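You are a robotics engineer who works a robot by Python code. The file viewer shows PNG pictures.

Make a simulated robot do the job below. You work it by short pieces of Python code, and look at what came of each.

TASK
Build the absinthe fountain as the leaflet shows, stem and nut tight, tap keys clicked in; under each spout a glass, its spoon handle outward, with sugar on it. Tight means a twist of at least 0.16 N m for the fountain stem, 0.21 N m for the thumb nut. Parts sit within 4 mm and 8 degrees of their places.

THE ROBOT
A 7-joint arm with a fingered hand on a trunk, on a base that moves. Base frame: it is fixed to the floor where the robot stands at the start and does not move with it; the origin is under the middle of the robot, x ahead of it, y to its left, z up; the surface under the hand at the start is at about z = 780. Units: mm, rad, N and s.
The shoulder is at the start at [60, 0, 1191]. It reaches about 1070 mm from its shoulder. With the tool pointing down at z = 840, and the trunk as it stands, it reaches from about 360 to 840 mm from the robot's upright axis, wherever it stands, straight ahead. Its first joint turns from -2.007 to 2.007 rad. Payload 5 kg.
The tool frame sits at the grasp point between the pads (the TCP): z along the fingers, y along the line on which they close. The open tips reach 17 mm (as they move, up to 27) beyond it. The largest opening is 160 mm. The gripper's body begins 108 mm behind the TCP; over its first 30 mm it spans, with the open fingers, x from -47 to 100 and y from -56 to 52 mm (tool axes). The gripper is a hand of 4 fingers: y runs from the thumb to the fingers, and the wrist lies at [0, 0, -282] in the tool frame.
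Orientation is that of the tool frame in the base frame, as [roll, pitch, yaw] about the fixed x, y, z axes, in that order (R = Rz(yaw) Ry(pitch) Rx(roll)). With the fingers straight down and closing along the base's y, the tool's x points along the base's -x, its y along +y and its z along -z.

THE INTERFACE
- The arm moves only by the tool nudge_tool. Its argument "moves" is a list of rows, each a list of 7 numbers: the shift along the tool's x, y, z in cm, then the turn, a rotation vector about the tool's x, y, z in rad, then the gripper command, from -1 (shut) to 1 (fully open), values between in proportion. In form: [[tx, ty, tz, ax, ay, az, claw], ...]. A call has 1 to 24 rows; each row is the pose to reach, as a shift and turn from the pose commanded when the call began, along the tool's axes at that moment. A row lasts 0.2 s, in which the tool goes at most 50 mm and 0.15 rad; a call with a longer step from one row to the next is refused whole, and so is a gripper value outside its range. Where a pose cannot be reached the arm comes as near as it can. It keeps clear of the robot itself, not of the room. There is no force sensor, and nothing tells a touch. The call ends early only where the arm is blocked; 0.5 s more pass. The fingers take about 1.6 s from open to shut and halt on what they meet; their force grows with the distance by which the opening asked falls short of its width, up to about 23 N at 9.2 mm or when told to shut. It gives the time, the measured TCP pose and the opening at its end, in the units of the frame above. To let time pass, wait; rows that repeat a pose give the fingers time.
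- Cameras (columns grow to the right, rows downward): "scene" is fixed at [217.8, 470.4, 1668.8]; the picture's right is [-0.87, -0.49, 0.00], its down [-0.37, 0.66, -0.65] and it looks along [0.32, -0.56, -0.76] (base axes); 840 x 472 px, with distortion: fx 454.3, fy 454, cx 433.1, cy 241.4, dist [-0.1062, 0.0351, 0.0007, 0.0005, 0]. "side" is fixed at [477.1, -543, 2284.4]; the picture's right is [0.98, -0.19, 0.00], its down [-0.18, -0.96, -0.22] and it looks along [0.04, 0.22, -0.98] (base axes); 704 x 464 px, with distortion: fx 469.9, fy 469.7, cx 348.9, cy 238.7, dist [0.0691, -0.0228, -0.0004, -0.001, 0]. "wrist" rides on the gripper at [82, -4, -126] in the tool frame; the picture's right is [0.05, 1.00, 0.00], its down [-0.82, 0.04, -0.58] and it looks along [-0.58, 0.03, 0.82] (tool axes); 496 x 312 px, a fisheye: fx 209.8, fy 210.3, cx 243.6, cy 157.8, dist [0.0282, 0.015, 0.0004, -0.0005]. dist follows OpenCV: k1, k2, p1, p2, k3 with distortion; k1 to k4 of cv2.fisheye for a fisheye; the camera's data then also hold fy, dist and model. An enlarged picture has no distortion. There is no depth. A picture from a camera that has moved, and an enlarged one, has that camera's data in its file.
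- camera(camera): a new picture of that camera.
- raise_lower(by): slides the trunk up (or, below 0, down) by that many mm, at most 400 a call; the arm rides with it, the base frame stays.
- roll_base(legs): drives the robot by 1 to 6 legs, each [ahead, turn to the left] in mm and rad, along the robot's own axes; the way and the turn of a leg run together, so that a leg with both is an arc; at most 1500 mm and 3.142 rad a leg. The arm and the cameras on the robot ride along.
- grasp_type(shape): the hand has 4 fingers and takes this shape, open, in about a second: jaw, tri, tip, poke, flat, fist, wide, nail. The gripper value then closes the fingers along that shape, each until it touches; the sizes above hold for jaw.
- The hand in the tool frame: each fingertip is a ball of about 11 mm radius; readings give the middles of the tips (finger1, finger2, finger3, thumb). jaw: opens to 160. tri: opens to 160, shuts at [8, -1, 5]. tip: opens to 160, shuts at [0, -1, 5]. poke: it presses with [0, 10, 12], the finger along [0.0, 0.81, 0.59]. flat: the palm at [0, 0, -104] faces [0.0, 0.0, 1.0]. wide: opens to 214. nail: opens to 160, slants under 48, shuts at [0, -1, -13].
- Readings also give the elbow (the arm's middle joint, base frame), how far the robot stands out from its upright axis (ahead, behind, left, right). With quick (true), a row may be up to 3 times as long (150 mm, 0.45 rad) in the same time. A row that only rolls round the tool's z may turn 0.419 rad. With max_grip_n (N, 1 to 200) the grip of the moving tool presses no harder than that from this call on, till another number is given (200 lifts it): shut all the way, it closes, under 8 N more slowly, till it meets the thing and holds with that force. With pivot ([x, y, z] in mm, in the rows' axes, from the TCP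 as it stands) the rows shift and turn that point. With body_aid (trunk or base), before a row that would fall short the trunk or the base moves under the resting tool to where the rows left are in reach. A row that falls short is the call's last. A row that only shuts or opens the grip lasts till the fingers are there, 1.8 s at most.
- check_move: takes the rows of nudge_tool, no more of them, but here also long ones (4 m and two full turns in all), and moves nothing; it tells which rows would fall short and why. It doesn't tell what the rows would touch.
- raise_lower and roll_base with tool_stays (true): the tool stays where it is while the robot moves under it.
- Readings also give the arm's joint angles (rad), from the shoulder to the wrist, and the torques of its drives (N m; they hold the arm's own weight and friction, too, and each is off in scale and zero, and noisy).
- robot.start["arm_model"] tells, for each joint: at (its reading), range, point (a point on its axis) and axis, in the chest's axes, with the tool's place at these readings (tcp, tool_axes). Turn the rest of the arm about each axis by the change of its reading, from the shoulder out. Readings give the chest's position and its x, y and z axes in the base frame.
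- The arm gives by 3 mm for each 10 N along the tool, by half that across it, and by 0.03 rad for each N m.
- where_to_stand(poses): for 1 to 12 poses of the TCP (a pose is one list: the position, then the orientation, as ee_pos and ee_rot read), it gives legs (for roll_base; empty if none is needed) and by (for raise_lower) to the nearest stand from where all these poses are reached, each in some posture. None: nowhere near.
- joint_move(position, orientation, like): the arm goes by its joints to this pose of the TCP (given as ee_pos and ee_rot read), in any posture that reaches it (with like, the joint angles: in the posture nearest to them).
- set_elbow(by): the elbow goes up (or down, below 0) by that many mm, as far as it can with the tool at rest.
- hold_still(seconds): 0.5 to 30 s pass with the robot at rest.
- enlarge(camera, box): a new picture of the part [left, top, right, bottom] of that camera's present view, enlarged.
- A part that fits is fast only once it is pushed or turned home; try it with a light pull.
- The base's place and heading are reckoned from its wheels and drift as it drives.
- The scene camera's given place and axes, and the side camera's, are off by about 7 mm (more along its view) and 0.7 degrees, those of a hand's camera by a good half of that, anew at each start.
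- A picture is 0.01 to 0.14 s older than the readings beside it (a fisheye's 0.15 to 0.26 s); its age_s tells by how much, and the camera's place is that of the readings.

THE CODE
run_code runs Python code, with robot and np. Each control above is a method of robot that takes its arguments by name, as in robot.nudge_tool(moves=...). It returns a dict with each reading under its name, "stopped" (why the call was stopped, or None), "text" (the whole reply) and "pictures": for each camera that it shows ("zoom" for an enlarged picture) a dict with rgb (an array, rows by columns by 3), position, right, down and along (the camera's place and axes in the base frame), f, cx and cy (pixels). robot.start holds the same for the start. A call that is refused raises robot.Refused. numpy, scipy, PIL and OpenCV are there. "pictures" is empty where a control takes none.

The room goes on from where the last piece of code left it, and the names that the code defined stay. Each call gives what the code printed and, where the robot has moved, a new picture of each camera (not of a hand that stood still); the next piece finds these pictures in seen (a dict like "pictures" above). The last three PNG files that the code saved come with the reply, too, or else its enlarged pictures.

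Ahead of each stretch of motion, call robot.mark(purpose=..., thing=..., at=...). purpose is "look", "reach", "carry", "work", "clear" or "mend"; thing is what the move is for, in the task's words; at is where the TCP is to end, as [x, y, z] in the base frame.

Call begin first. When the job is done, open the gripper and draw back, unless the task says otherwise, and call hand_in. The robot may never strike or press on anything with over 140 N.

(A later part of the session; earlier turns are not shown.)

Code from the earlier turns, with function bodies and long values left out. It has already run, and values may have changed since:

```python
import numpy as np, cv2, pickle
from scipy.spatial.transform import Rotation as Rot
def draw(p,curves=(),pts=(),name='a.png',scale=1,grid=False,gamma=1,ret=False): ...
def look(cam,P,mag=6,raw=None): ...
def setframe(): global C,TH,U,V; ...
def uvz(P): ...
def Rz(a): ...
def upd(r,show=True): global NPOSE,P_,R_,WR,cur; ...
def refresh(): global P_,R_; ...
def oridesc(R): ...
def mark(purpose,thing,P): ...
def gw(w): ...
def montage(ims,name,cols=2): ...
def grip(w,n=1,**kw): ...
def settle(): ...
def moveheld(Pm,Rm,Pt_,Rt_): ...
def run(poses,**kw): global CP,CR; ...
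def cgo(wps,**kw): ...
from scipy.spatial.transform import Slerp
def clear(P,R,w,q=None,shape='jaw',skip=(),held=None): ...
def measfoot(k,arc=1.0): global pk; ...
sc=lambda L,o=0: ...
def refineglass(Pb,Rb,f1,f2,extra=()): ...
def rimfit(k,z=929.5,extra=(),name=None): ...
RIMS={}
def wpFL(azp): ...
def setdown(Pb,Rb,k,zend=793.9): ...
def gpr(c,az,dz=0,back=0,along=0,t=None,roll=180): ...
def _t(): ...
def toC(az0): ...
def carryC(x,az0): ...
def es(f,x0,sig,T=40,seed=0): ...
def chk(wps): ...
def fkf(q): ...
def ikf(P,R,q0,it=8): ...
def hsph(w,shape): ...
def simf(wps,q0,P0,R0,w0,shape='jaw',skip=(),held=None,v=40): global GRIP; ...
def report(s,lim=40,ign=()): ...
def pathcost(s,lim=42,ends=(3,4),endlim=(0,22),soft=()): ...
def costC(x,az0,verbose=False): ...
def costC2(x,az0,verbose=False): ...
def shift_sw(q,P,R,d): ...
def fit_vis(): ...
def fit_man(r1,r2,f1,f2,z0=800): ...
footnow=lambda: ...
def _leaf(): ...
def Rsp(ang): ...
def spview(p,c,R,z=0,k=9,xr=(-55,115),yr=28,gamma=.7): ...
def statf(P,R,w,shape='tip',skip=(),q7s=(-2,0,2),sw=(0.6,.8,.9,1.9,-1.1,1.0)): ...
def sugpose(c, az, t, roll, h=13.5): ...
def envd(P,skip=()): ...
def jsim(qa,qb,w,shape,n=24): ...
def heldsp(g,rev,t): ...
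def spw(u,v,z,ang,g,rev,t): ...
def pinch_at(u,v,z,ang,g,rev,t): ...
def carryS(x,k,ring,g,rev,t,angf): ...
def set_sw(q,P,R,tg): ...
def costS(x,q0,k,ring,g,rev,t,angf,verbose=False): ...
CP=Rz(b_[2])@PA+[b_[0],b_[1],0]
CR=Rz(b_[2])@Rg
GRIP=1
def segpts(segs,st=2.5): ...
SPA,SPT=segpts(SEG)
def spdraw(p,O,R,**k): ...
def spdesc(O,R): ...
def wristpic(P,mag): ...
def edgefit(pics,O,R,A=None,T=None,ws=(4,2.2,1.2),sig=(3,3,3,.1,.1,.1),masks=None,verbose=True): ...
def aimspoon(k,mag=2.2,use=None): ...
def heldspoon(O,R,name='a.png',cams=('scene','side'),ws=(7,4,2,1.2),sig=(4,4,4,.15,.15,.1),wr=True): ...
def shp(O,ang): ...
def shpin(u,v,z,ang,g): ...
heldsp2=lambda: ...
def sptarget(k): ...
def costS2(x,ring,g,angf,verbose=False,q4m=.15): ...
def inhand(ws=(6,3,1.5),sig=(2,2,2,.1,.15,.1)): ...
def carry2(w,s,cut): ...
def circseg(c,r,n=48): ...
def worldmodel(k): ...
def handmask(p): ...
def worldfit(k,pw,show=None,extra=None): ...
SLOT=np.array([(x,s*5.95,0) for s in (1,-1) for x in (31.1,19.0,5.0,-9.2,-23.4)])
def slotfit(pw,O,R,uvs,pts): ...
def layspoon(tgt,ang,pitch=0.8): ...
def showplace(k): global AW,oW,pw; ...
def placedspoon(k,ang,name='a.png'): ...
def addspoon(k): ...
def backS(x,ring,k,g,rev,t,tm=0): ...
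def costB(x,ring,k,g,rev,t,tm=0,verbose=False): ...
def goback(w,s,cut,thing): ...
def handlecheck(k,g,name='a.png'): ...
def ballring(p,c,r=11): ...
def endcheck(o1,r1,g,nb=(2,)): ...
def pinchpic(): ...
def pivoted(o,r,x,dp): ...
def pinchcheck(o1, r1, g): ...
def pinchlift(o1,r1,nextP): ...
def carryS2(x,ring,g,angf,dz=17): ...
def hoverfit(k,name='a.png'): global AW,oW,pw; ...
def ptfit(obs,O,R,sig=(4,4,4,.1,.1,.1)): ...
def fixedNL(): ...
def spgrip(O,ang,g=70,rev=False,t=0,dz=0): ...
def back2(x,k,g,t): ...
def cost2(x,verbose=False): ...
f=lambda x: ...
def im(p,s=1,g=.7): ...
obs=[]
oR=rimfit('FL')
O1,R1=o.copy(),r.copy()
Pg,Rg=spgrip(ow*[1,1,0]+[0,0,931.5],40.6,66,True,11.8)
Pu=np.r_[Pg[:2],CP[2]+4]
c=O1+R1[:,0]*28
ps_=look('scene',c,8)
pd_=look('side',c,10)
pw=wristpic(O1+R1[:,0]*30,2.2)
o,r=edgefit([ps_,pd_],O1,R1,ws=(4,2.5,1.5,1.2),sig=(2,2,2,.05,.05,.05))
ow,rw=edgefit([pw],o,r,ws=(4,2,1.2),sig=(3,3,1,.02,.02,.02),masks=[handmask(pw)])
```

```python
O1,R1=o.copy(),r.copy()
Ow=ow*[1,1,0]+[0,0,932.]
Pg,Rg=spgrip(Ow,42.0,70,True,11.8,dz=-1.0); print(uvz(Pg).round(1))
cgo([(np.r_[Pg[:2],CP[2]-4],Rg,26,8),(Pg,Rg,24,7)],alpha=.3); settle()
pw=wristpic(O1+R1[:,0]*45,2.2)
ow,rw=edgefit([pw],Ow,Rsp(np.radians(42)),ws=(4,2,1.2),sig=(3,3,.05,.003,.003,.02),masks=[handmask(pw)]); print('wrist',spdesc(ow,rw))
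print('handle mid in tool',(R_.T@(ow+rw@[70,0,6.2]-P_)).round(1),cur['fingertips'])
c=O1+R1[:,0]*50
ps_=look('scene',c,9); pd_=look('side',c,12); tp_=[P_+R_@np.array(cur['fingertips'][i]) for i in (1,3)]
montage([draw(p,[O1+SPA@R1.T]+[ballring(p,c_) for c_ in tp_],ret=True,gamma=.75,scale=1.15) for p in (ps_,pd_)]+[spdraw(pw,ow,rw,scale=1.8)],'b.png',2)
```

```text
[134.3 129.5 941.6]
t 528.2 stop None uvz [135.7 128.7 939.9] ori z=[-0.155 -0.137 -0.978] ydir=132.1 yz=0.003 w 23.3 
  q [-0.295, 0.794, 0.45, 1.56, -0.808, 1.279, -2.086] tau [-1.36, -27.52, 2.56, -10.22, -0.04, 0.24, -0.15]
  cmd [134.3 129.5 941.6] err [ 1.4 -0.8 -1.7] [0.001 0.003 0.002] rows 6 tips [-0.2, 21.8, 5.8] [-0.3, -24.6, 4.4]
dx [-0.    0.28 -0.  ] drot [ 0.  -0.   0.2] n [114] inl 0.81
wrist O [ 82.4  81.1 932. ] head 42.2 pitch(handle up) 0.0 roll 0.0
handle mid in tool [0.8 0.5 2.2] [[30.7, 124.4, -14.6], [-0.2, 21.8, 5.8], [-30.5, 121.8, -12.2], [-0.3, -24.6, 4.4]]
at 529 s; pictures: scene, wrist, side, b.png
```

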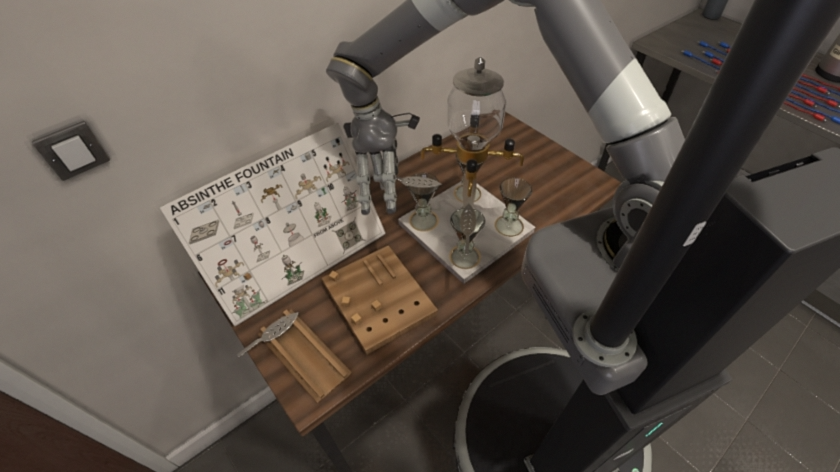

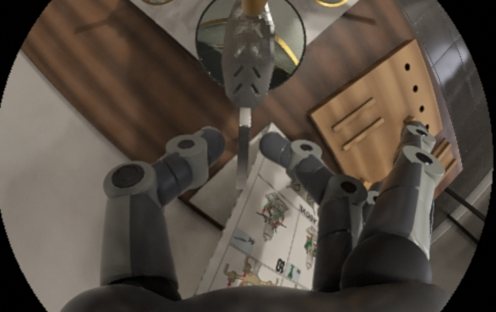

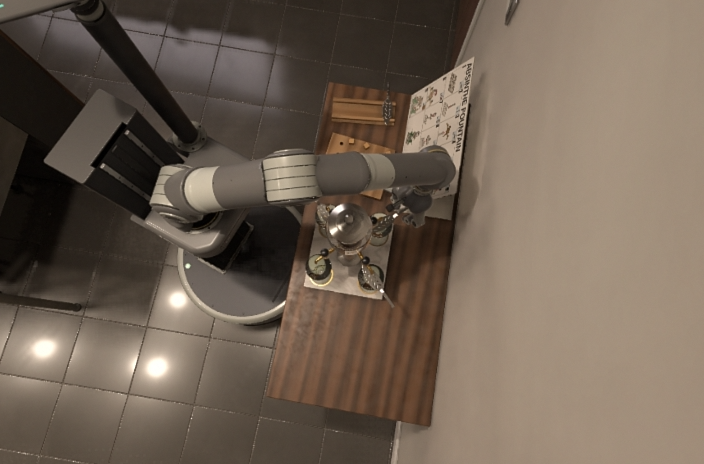

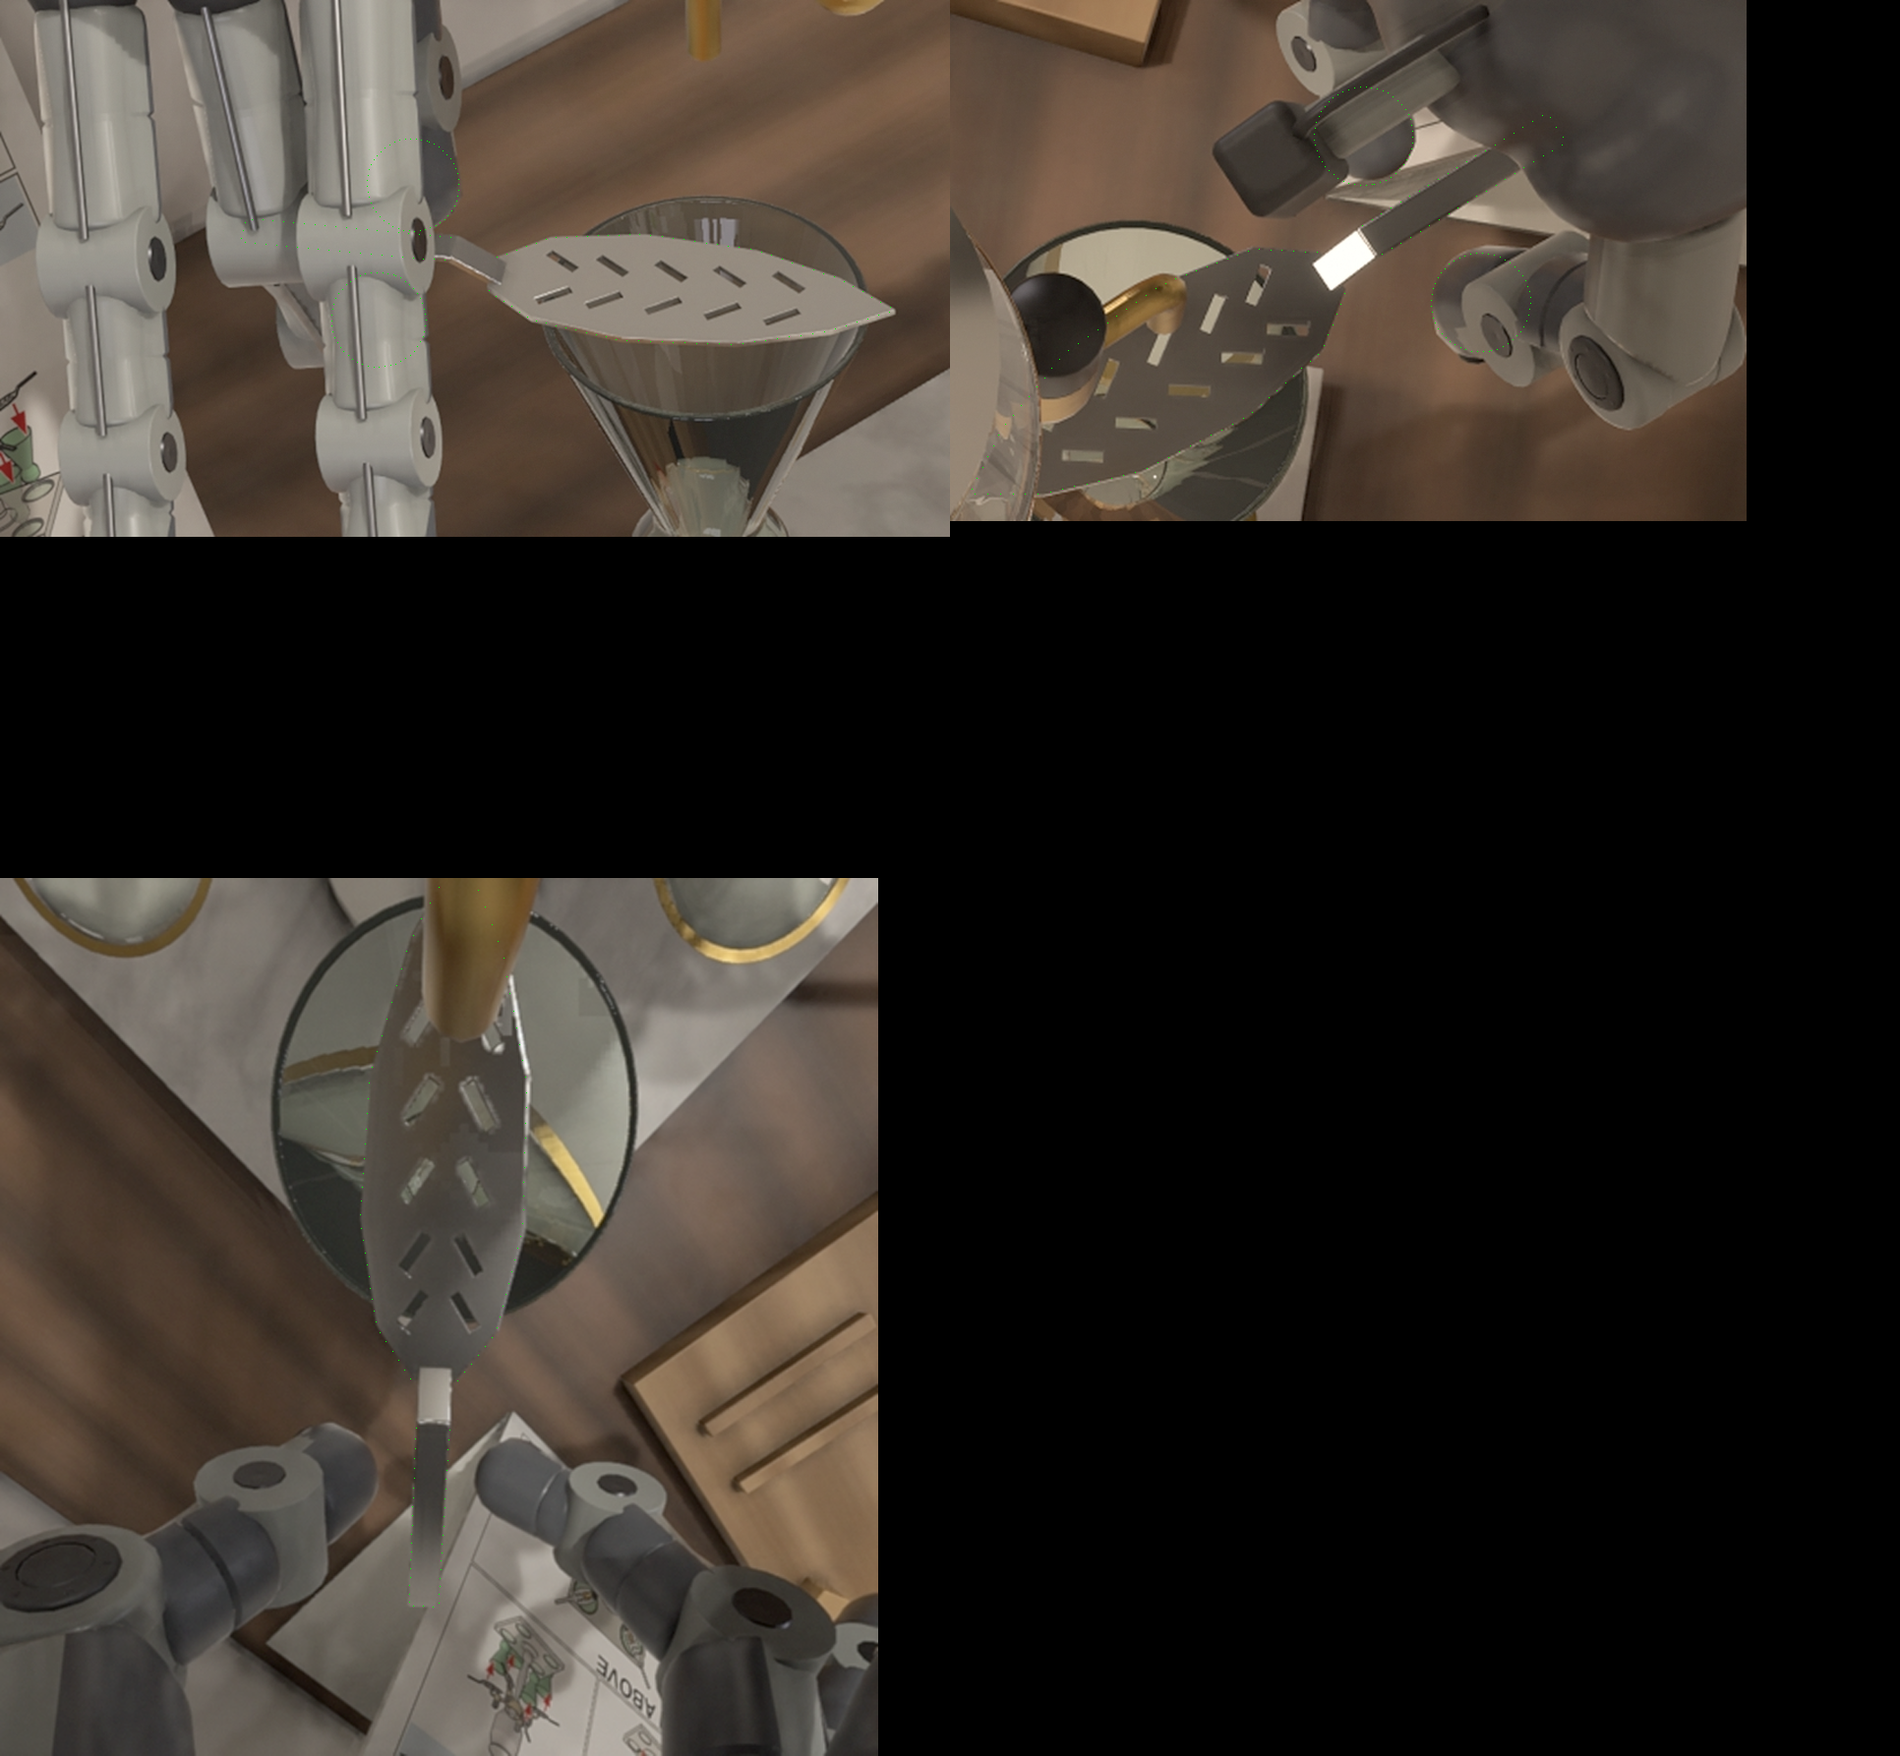

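```python
Pn=CP+R_@[0,1.5,-0.8]
run([(Pn,CR,gw(14))],alpha=0); print(cur['fingertips'])
run([(CP,CR,gw(7)),(CP,CR,gw(3.8))],alpha=0); print(cur['fingertips'])
def fixfit(O,R,name='b.png',wr=True,mag=(8,10)):
    c=O+R[:,0]*28
    ps_=look('scene',c,mag[0]); pd_=look('side',c,mag[1])
    o,r=edgefit([ps_,pd_],O,R,ws=(4,2.5,1.5,1.2),sig=(2,2,2,.05,.05,.05)); print('fixed',spdesc(o,r))
    ims=[spdraw(ps_,o,r,scale=1.1),spdraw(pd_,o,r,scale=1.2)]
    if wr:
        pw=wristpic(O+R[:,0]*30,2.2); ow,rw=edgefit([pw],o,r,ws=(4,2,1.2),sig=(3,3,1,.02,.02,.02),masks=[handmask(pw)]); print('wrist',spdesc(ow,rw)); ims+=[spdraw(pw,ow,rw,scale=1.6),pinchpic()]
    montage(ims,name,2); return o,r
o,r=fixfit(O1,R1)
```

```text
t 529.4 stop None uvz [135.  128.1 941.5] ori z=[-0.154 -0.134 -0.979] ydir=132.0 yz=0.004 w 18.1 
  q [-0.295, 0.792, 0.452, 1.56, -0.808, 1.281, -2.087] tau [-1.64, -26.13, 2.39, -10.32, -0.18, 0.3, -0.07]
  cmd [133.8 130.4 941.9] err [ 1.2 -2.4 -0.4] [0.002 0.001 0.   ] rows 1 tips [-0.2, 14.9, 5.1] [0.1, -20.3, 3.7]
[[30.3, 121.7, -11.8], [-0.2, 14.9, 5.1], [-30.5, 121.6, -12.9], [0.1, -20.3, 3.7]]
t 530.3 stop None uvz [135.  128.1 941.4] ori z=[-0.154 -0.134 -0.979] ydir=132.0 yz=0.004 w 10.8 
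  q [-0.295, 0.792, 0.45, 1.56, -0.808, 1.281, -2.087] tau [-1.57, -26.09, 1.93, -10.17, -0.1, 0.41, -0.12]
  cmd [133.8 130.4 941.9] err [ 1.2 -2.4 -0.5] [0.002 0.001 0.   ] rows 2 tips [0.6, 9.8, 3.8] [-0.6, -15.0, 1.9]
[[29.6, 107.4, -0.5], [0.6, 9.8, 3.8], [-29.5, 105.9, -0.6], [-0.6, -15.0, 1.9]]
dx [-0.   -2.3   0.28] drot [-1.4 -0.   0.1] n [101, 112] inl 0.78
fixed O [ 84.8  79.6 932.4] head 41.9 pitch(handle up) -0.3 roll -3.3
dx [-1.62  0.31 -0.29] drot [ 0.4 -1.   0.2] n [108] inl 0.81
wrist O [ 83.4  78.7 932.1] head 42.1 pitch(handle up) 0.7 roll -2.9
at 530 s; pictures: scene, wrist, side, b.png
```

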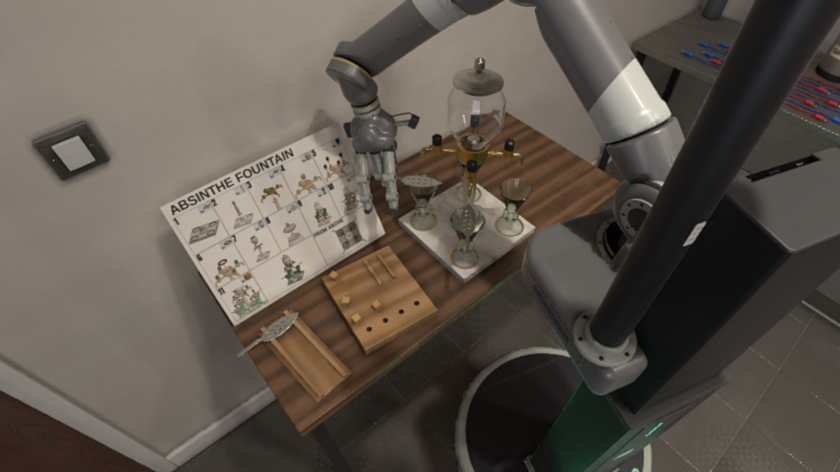

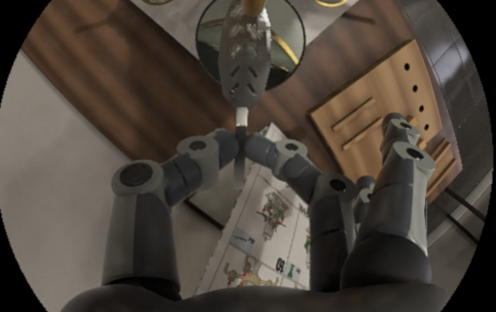

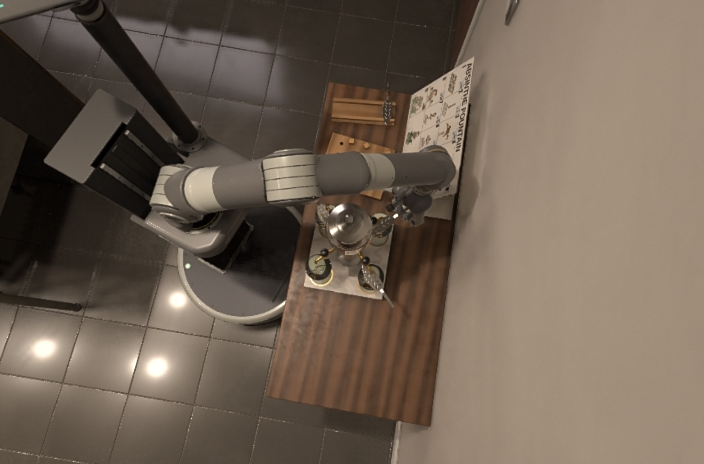

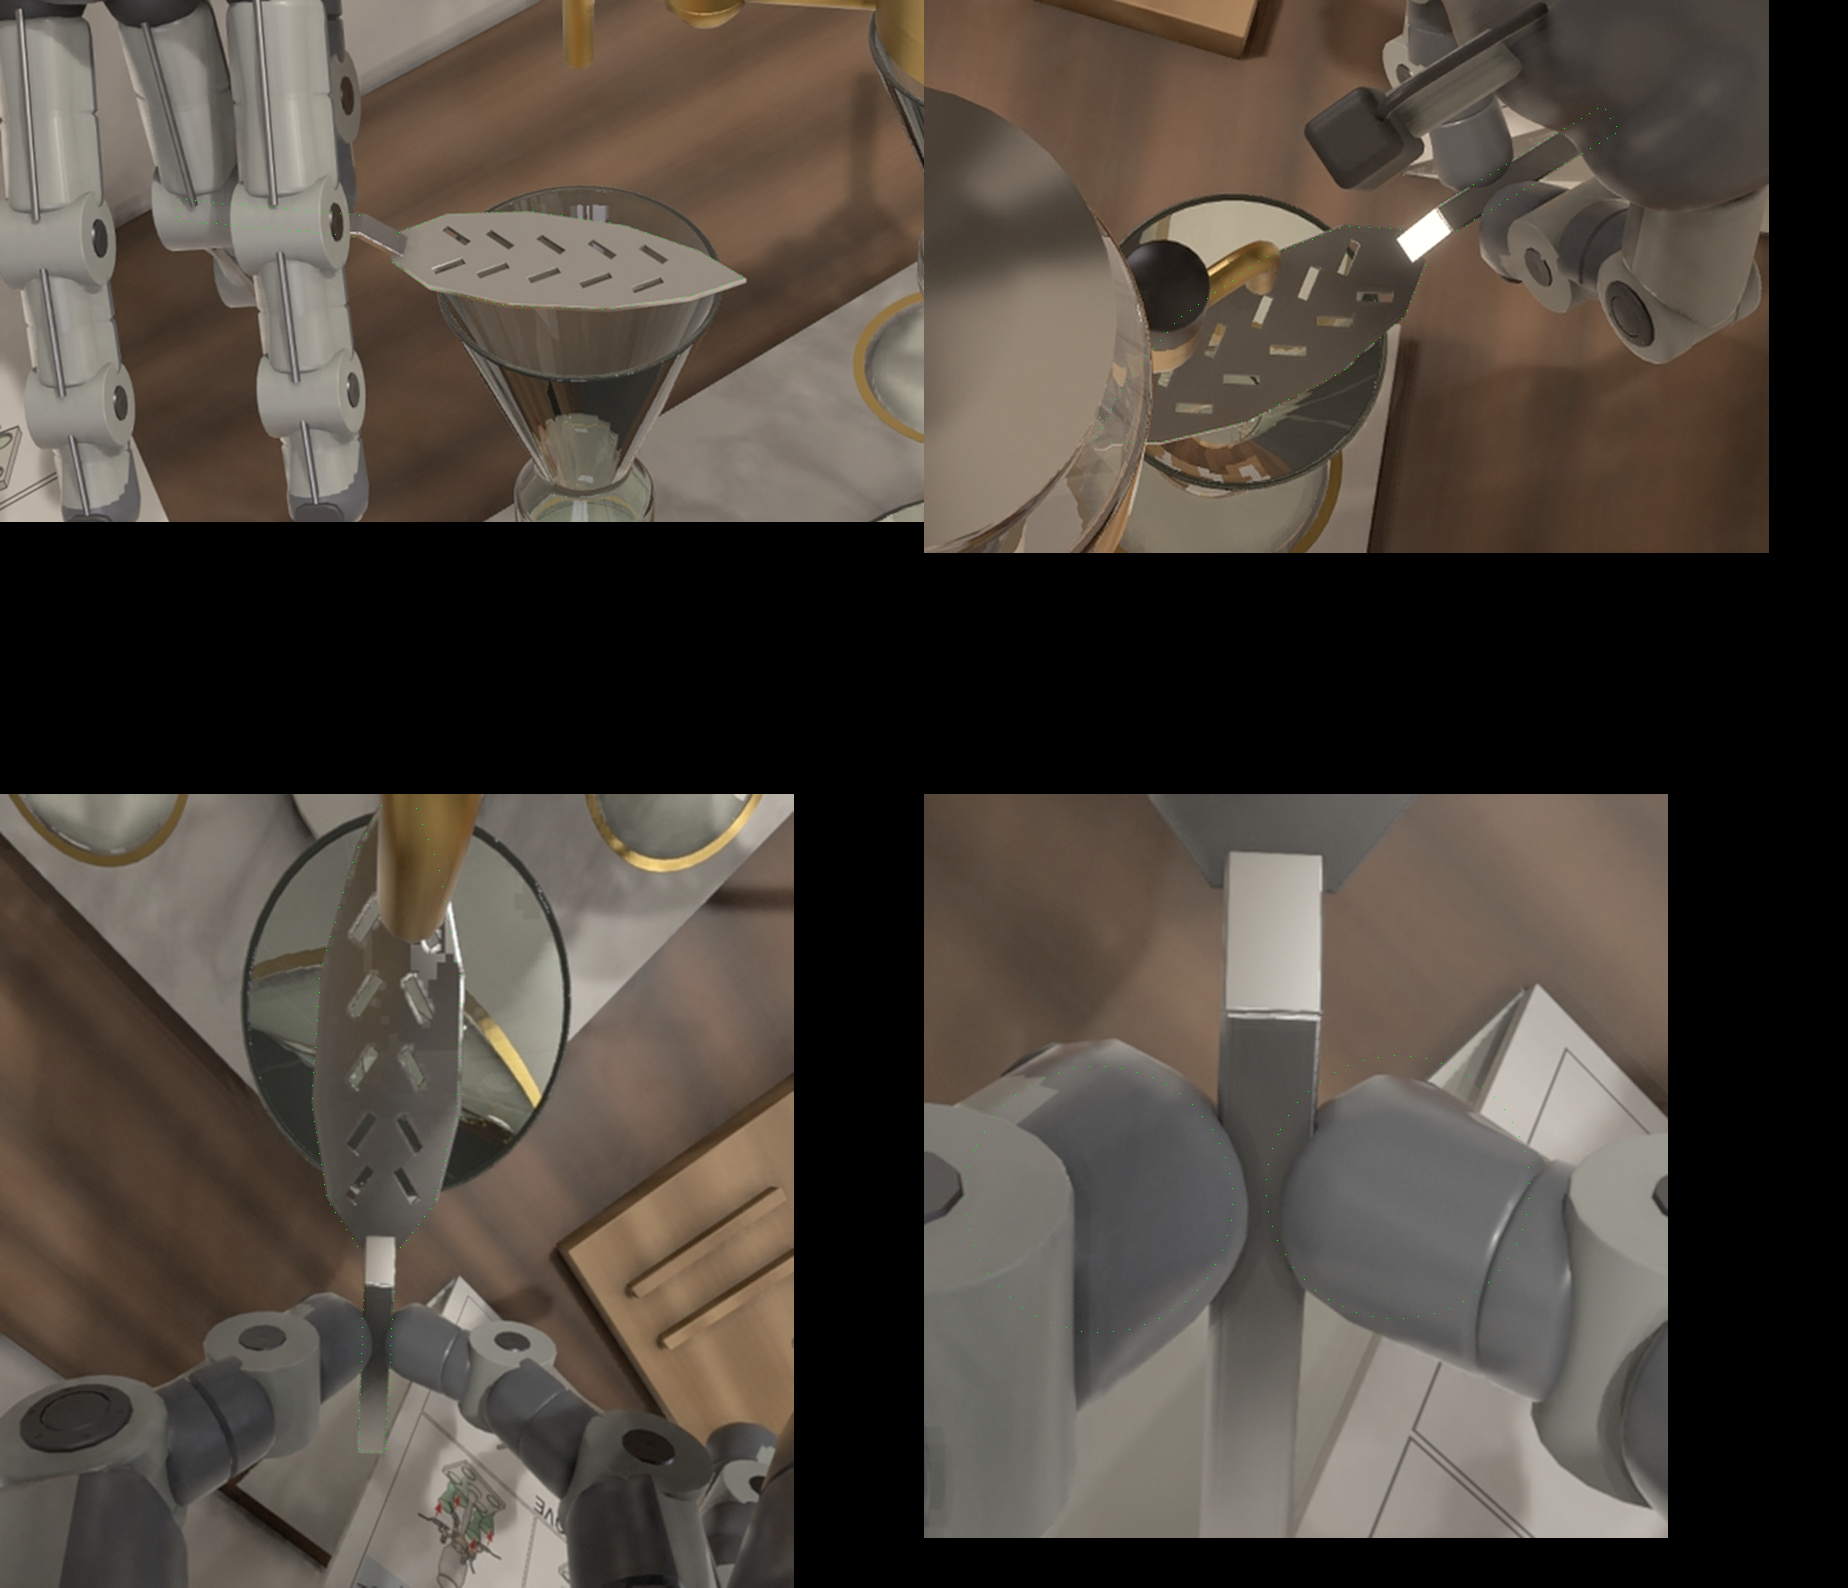

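```python
O1,R1=o.copy(),r.copy()
tg=sptarget('FL')*[1,1,0]+[0,0,o[2]]
Rt=Rz(np.radians(45-41.9))@r
Pn,Rn=moveheld(o,r,tg,Rt); Pn=Pn+.5*(P_-CP)*[1,1,0]; print(uvz(Pn).round(1))
sl=Slerp([0,1],Rot.from_matrix([CR,Rn])); d=Pn-CP
mark('mend','spoon',Pn)
run([(CP+d*a+[0,0,z],sl(a).as_matrix(),GRIP) for a,z in ((.1,1.5),(.5,2),(.9,1.8),(1,.8),(1,0))],alpha=0); settle()
o,r=fixfit(tg,Rt)
```

```text
[125.3 130.9 941.9]
t 531.8 stop None uvz [126.5 129.7 941.4] ori z=[-0.146 -0.144 -0.979] ydir=135.3 yz=0.003 w 10.3 
  q [-0.291, 0.773, 0.461, 1.6, -0.817, 1.258, -2.108] tau [-0.95, -25.83, 2.47, -9.68, -0.08, 0.31, -0.11]
  cmd [125.3 130.9 941.9] err [ 1.2 -1.3 -0.5] [0.002 0.001 0.002] rows 5 tips [0.6, 9.8, 3.8] [0.1, -16.1, 2.7]
dx [-1.85 -0.95 -0.27] drot [-0.5 -0.4 -0.1] n [104, 106] inl 0.71
fixed O [ 77.8  76.7 932.2] head 44.9 pitch(handle up) 0.1 roll -3.8
dx [ 0.01  0.78 -0.12] drot [ 0.2 -0.6  0.2] n [110] inl 0.83
wrist O [ 77.3  77.3 932. ] head 45.2 pitch(handle up) 0.7 roll -3.6
at 532 s; pictures: scene, wrist, side, b.png
```

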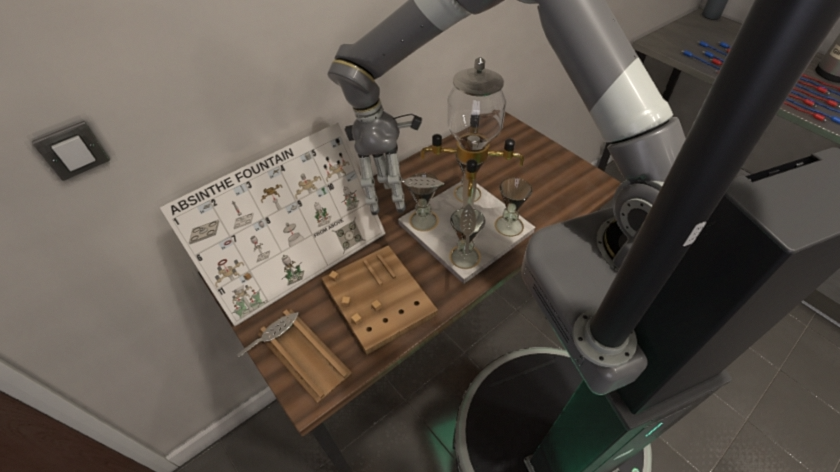

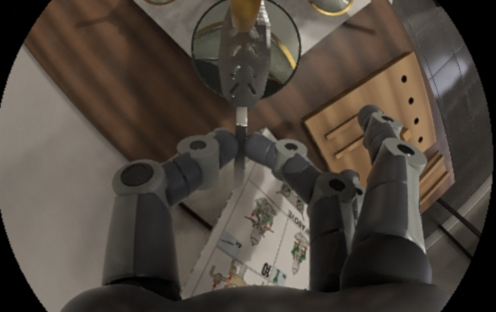

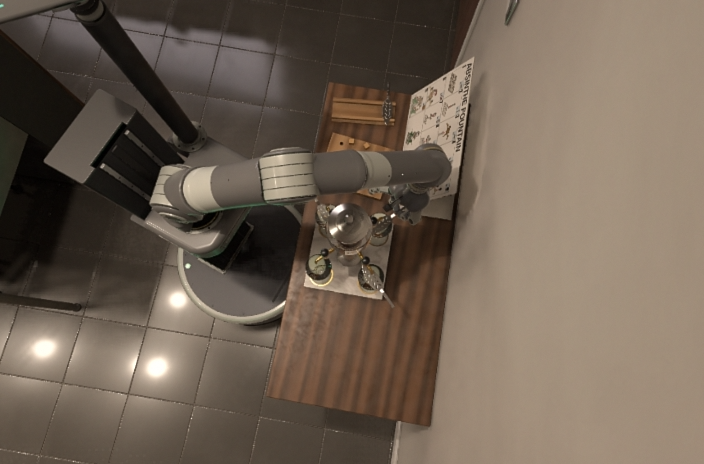

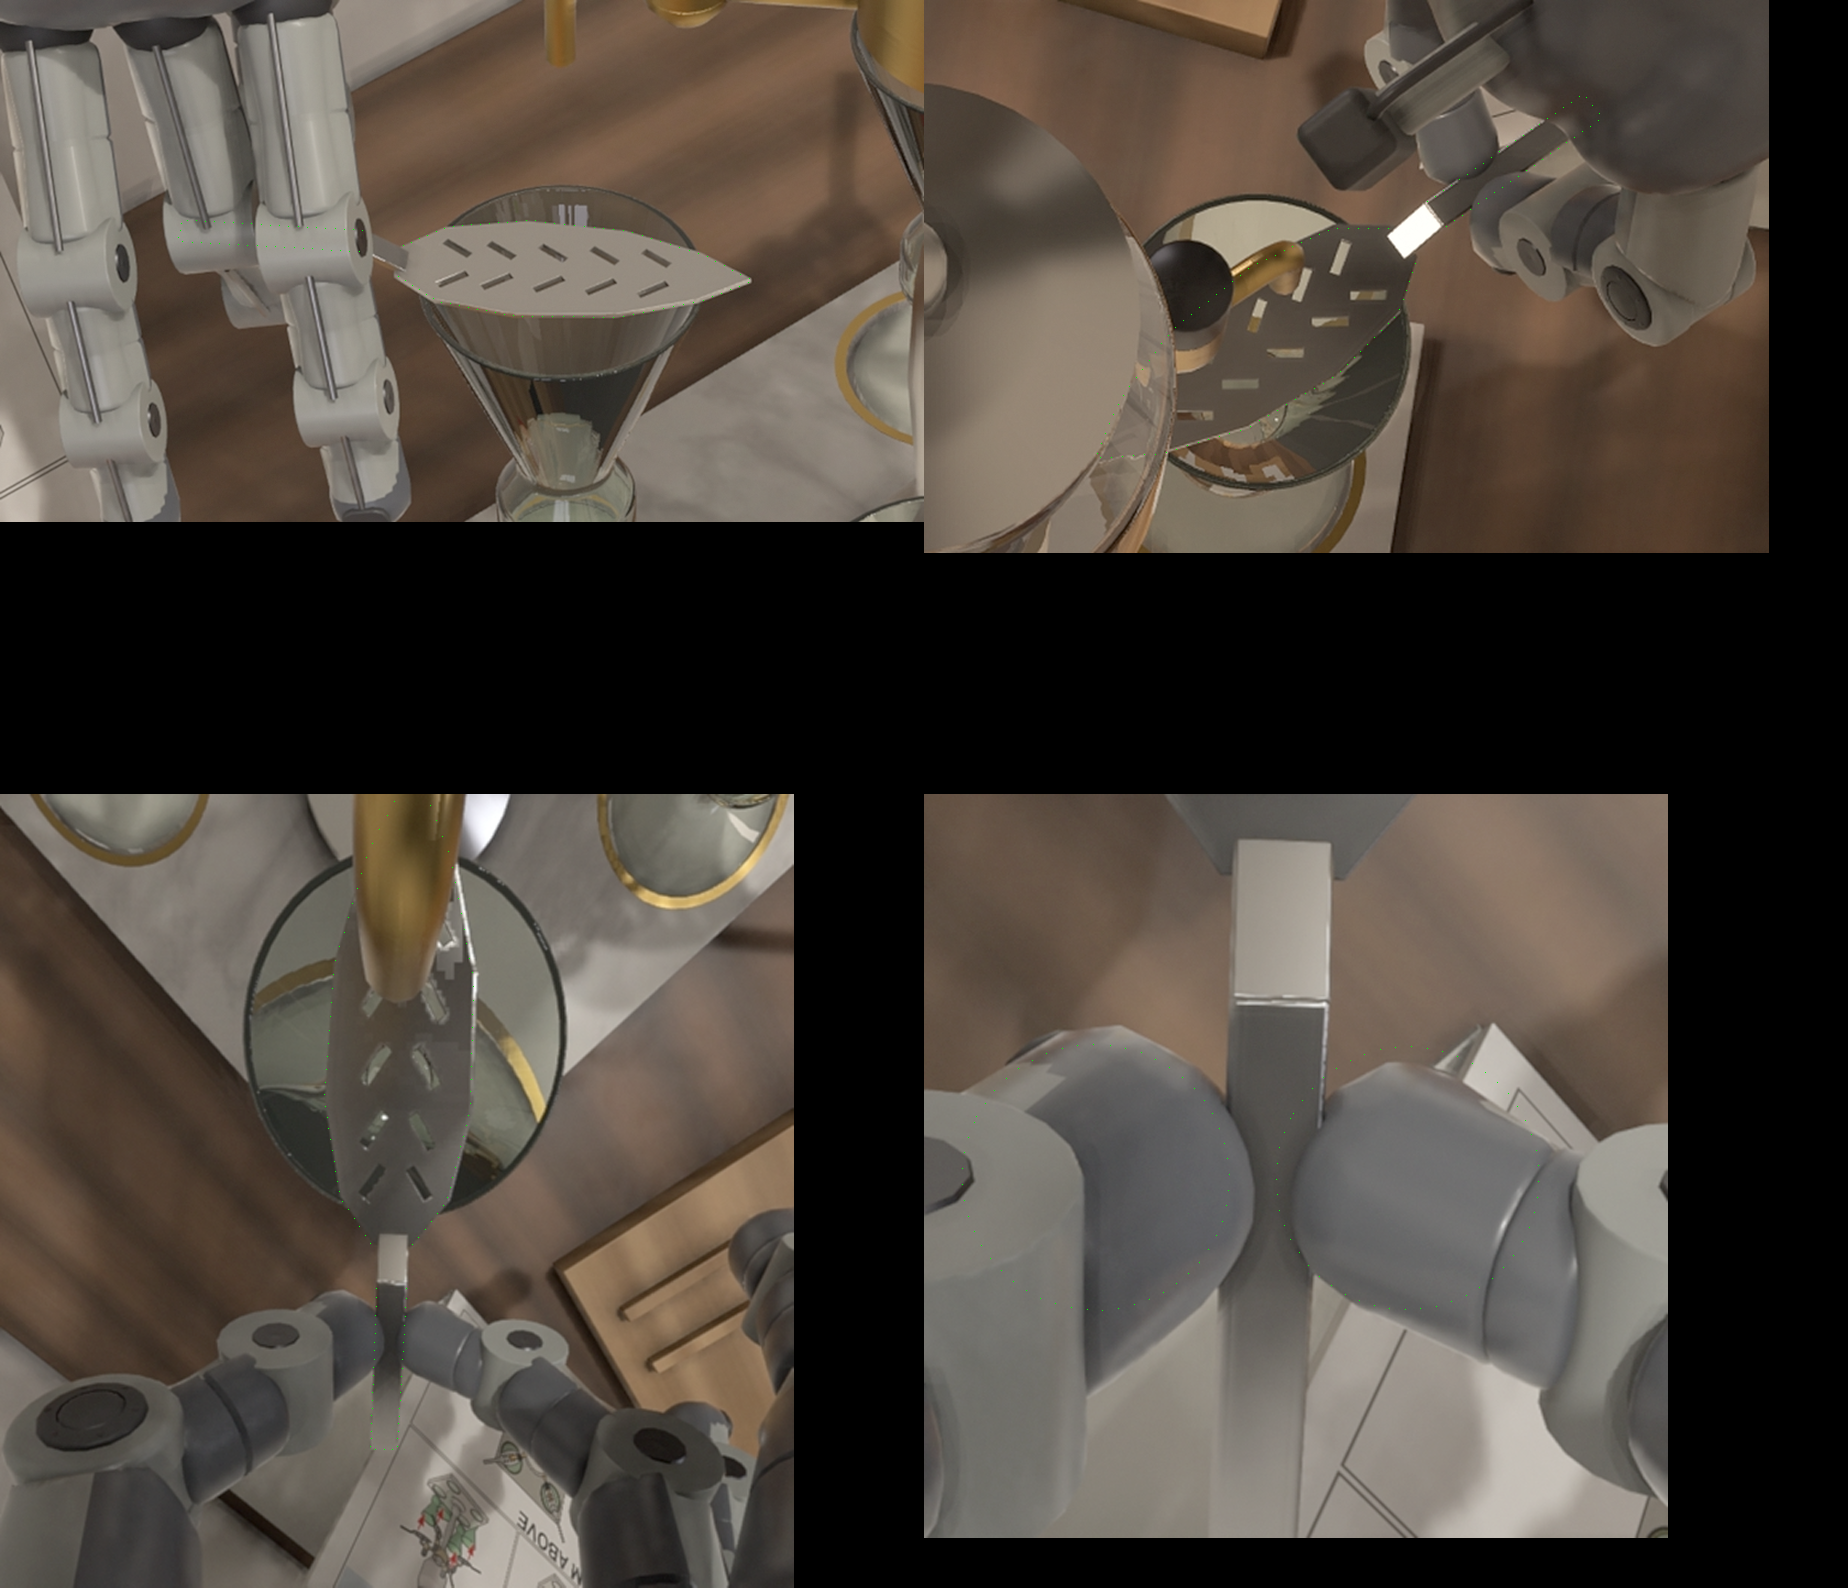

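```python
d=(sptarget('FL')-o)*[1,1,0]; print(Rz(-TH)@d)
P0_=CP.copy()
run([(P0_+d*.5+[0,0,1.2],CR,GRIP),(P0_+d+[0,0,.8],CR,GRIP),(P0_+d,CR,GRIP)],alpha=0); settle()
o,r=fixfit(tg,r)
```

```text
[0.632 1.992 0.   ]
t 532.9 stop None uvz [126.  132.7 941.4] ori z=[-0.146 -0.144 -0.979] ydir=135.3 yz=0.003 w 10.3 
  q [-0.297, 0.775, 0.463, 1.597, -0.817, 1.262, -2.105] tau [-2.15, -25.61, 1.82, -11.11, -0.22, 0.2, -0.16]
  cmd [125.9 132.9 941.9] err [ 0.1 -0.3 -0.5] [0.002 0.001 0.002] rows 3 tips [0.6, 9.8, 3.8] [0.1, -16.1, 2.7]
dx [0.87 1.63 0.31] drot [0.7 0.3 0. ] n [103, 106] inl 0.75
fixed O [ 77.9  80.5 932.6] head 44.9 pitch(handle up) -0.3 roll -3.1
dx [-0.86  0.29 -0.12] drot [ 0.2 -0.6  0.3] n [109] inl 0.75
wrist O [ 77.1  80.1 932.4] head 45.3 pitch(handle up) 0.3 roll -2.9
at 533 s; pictures: scene, wrist, side, b.png
```

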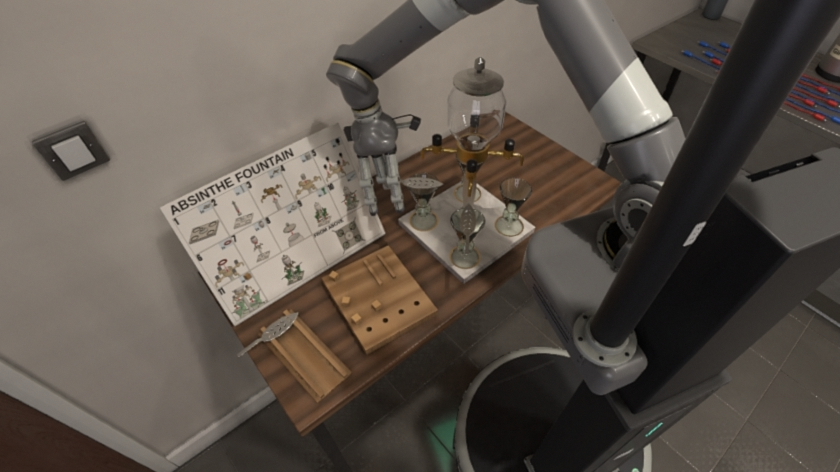

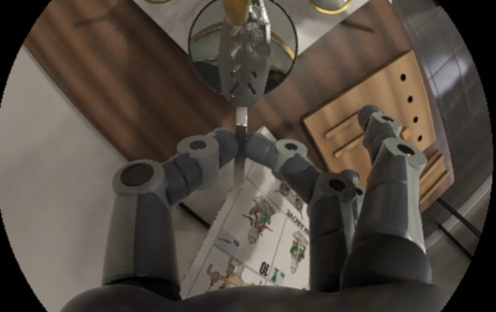

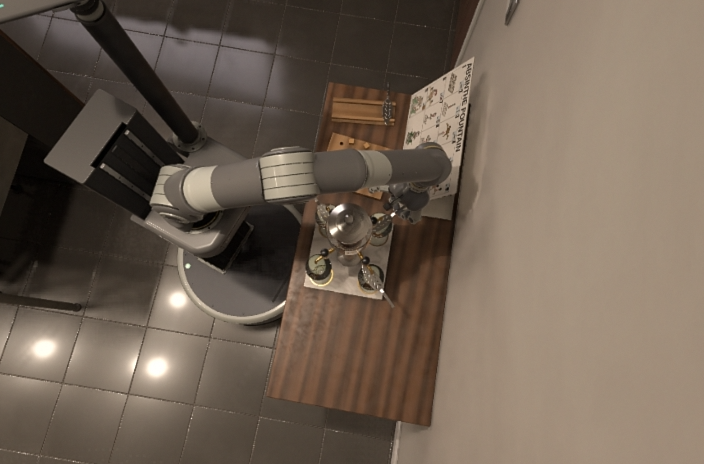

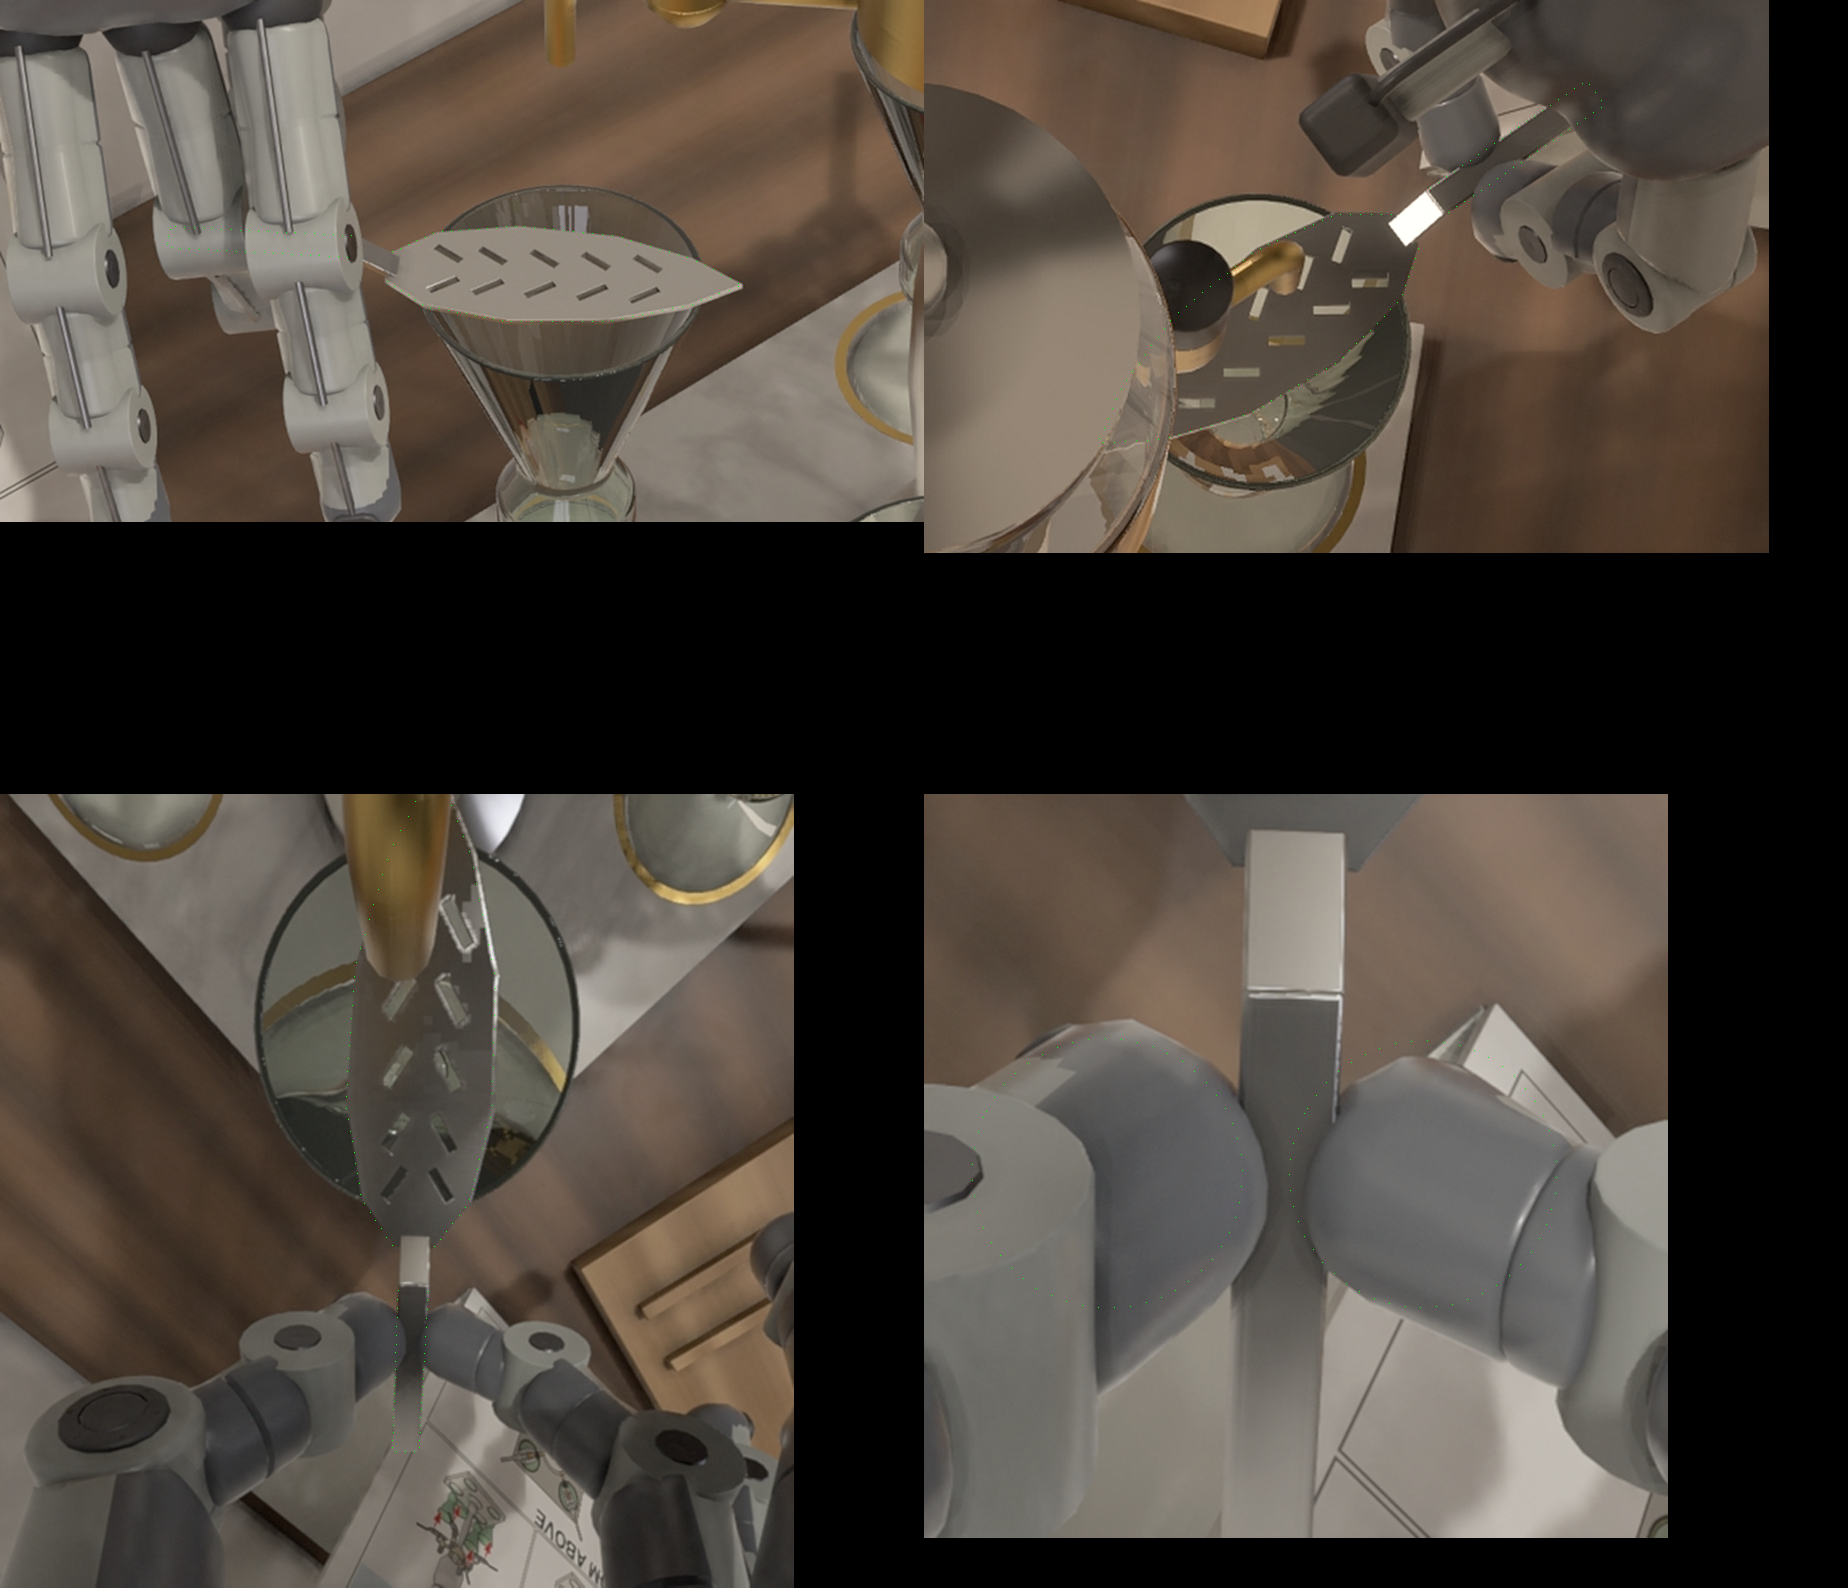

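```python
mark('clear','spoon',CP+[0,0,40])
grip(30); 
o,r=fixfit(o,r)
```

```text
t 534.9 stop None uvz [126.1 132.6 941.5] ori z=[-0.146 -0.144 -0.979] ydir=135.3 yz=0.003 w 29.8 
  q [-0.297, 0.775, 0.463, 1.597, -0.817, 1.262, -2.105] tau [-1.1, -25.66, 2.03, -10.78, -0.16, 0.19, -0.05]
  cmd [125.9 132.9 941.9] err [ 0.2 -0.3 -0.4] [0.002 0.001 0.002] rows 1 tips [0.5, 24.7, 6.1] [-0.2, -26.7, 3.7]
dx [-0.7  -0.03 -0.68] drot [ 1.  -0.7 -0.1] n [101, 105] inl 0.72
fixed O [ 77.5  79.9 931.9] head 44.9 pitch(handle up) 0.5 roll -2.1
dx [-0.5   0.36 -0.07] drot [0.2 0.1 0.5] n [114] inl 0.79
wrist O [ 76.9  79.8 931.8] head 45.4 pitch(handle up) 0.4 roll -1.9
at 535 s; pictures: scene, wrist, side, b.png
```

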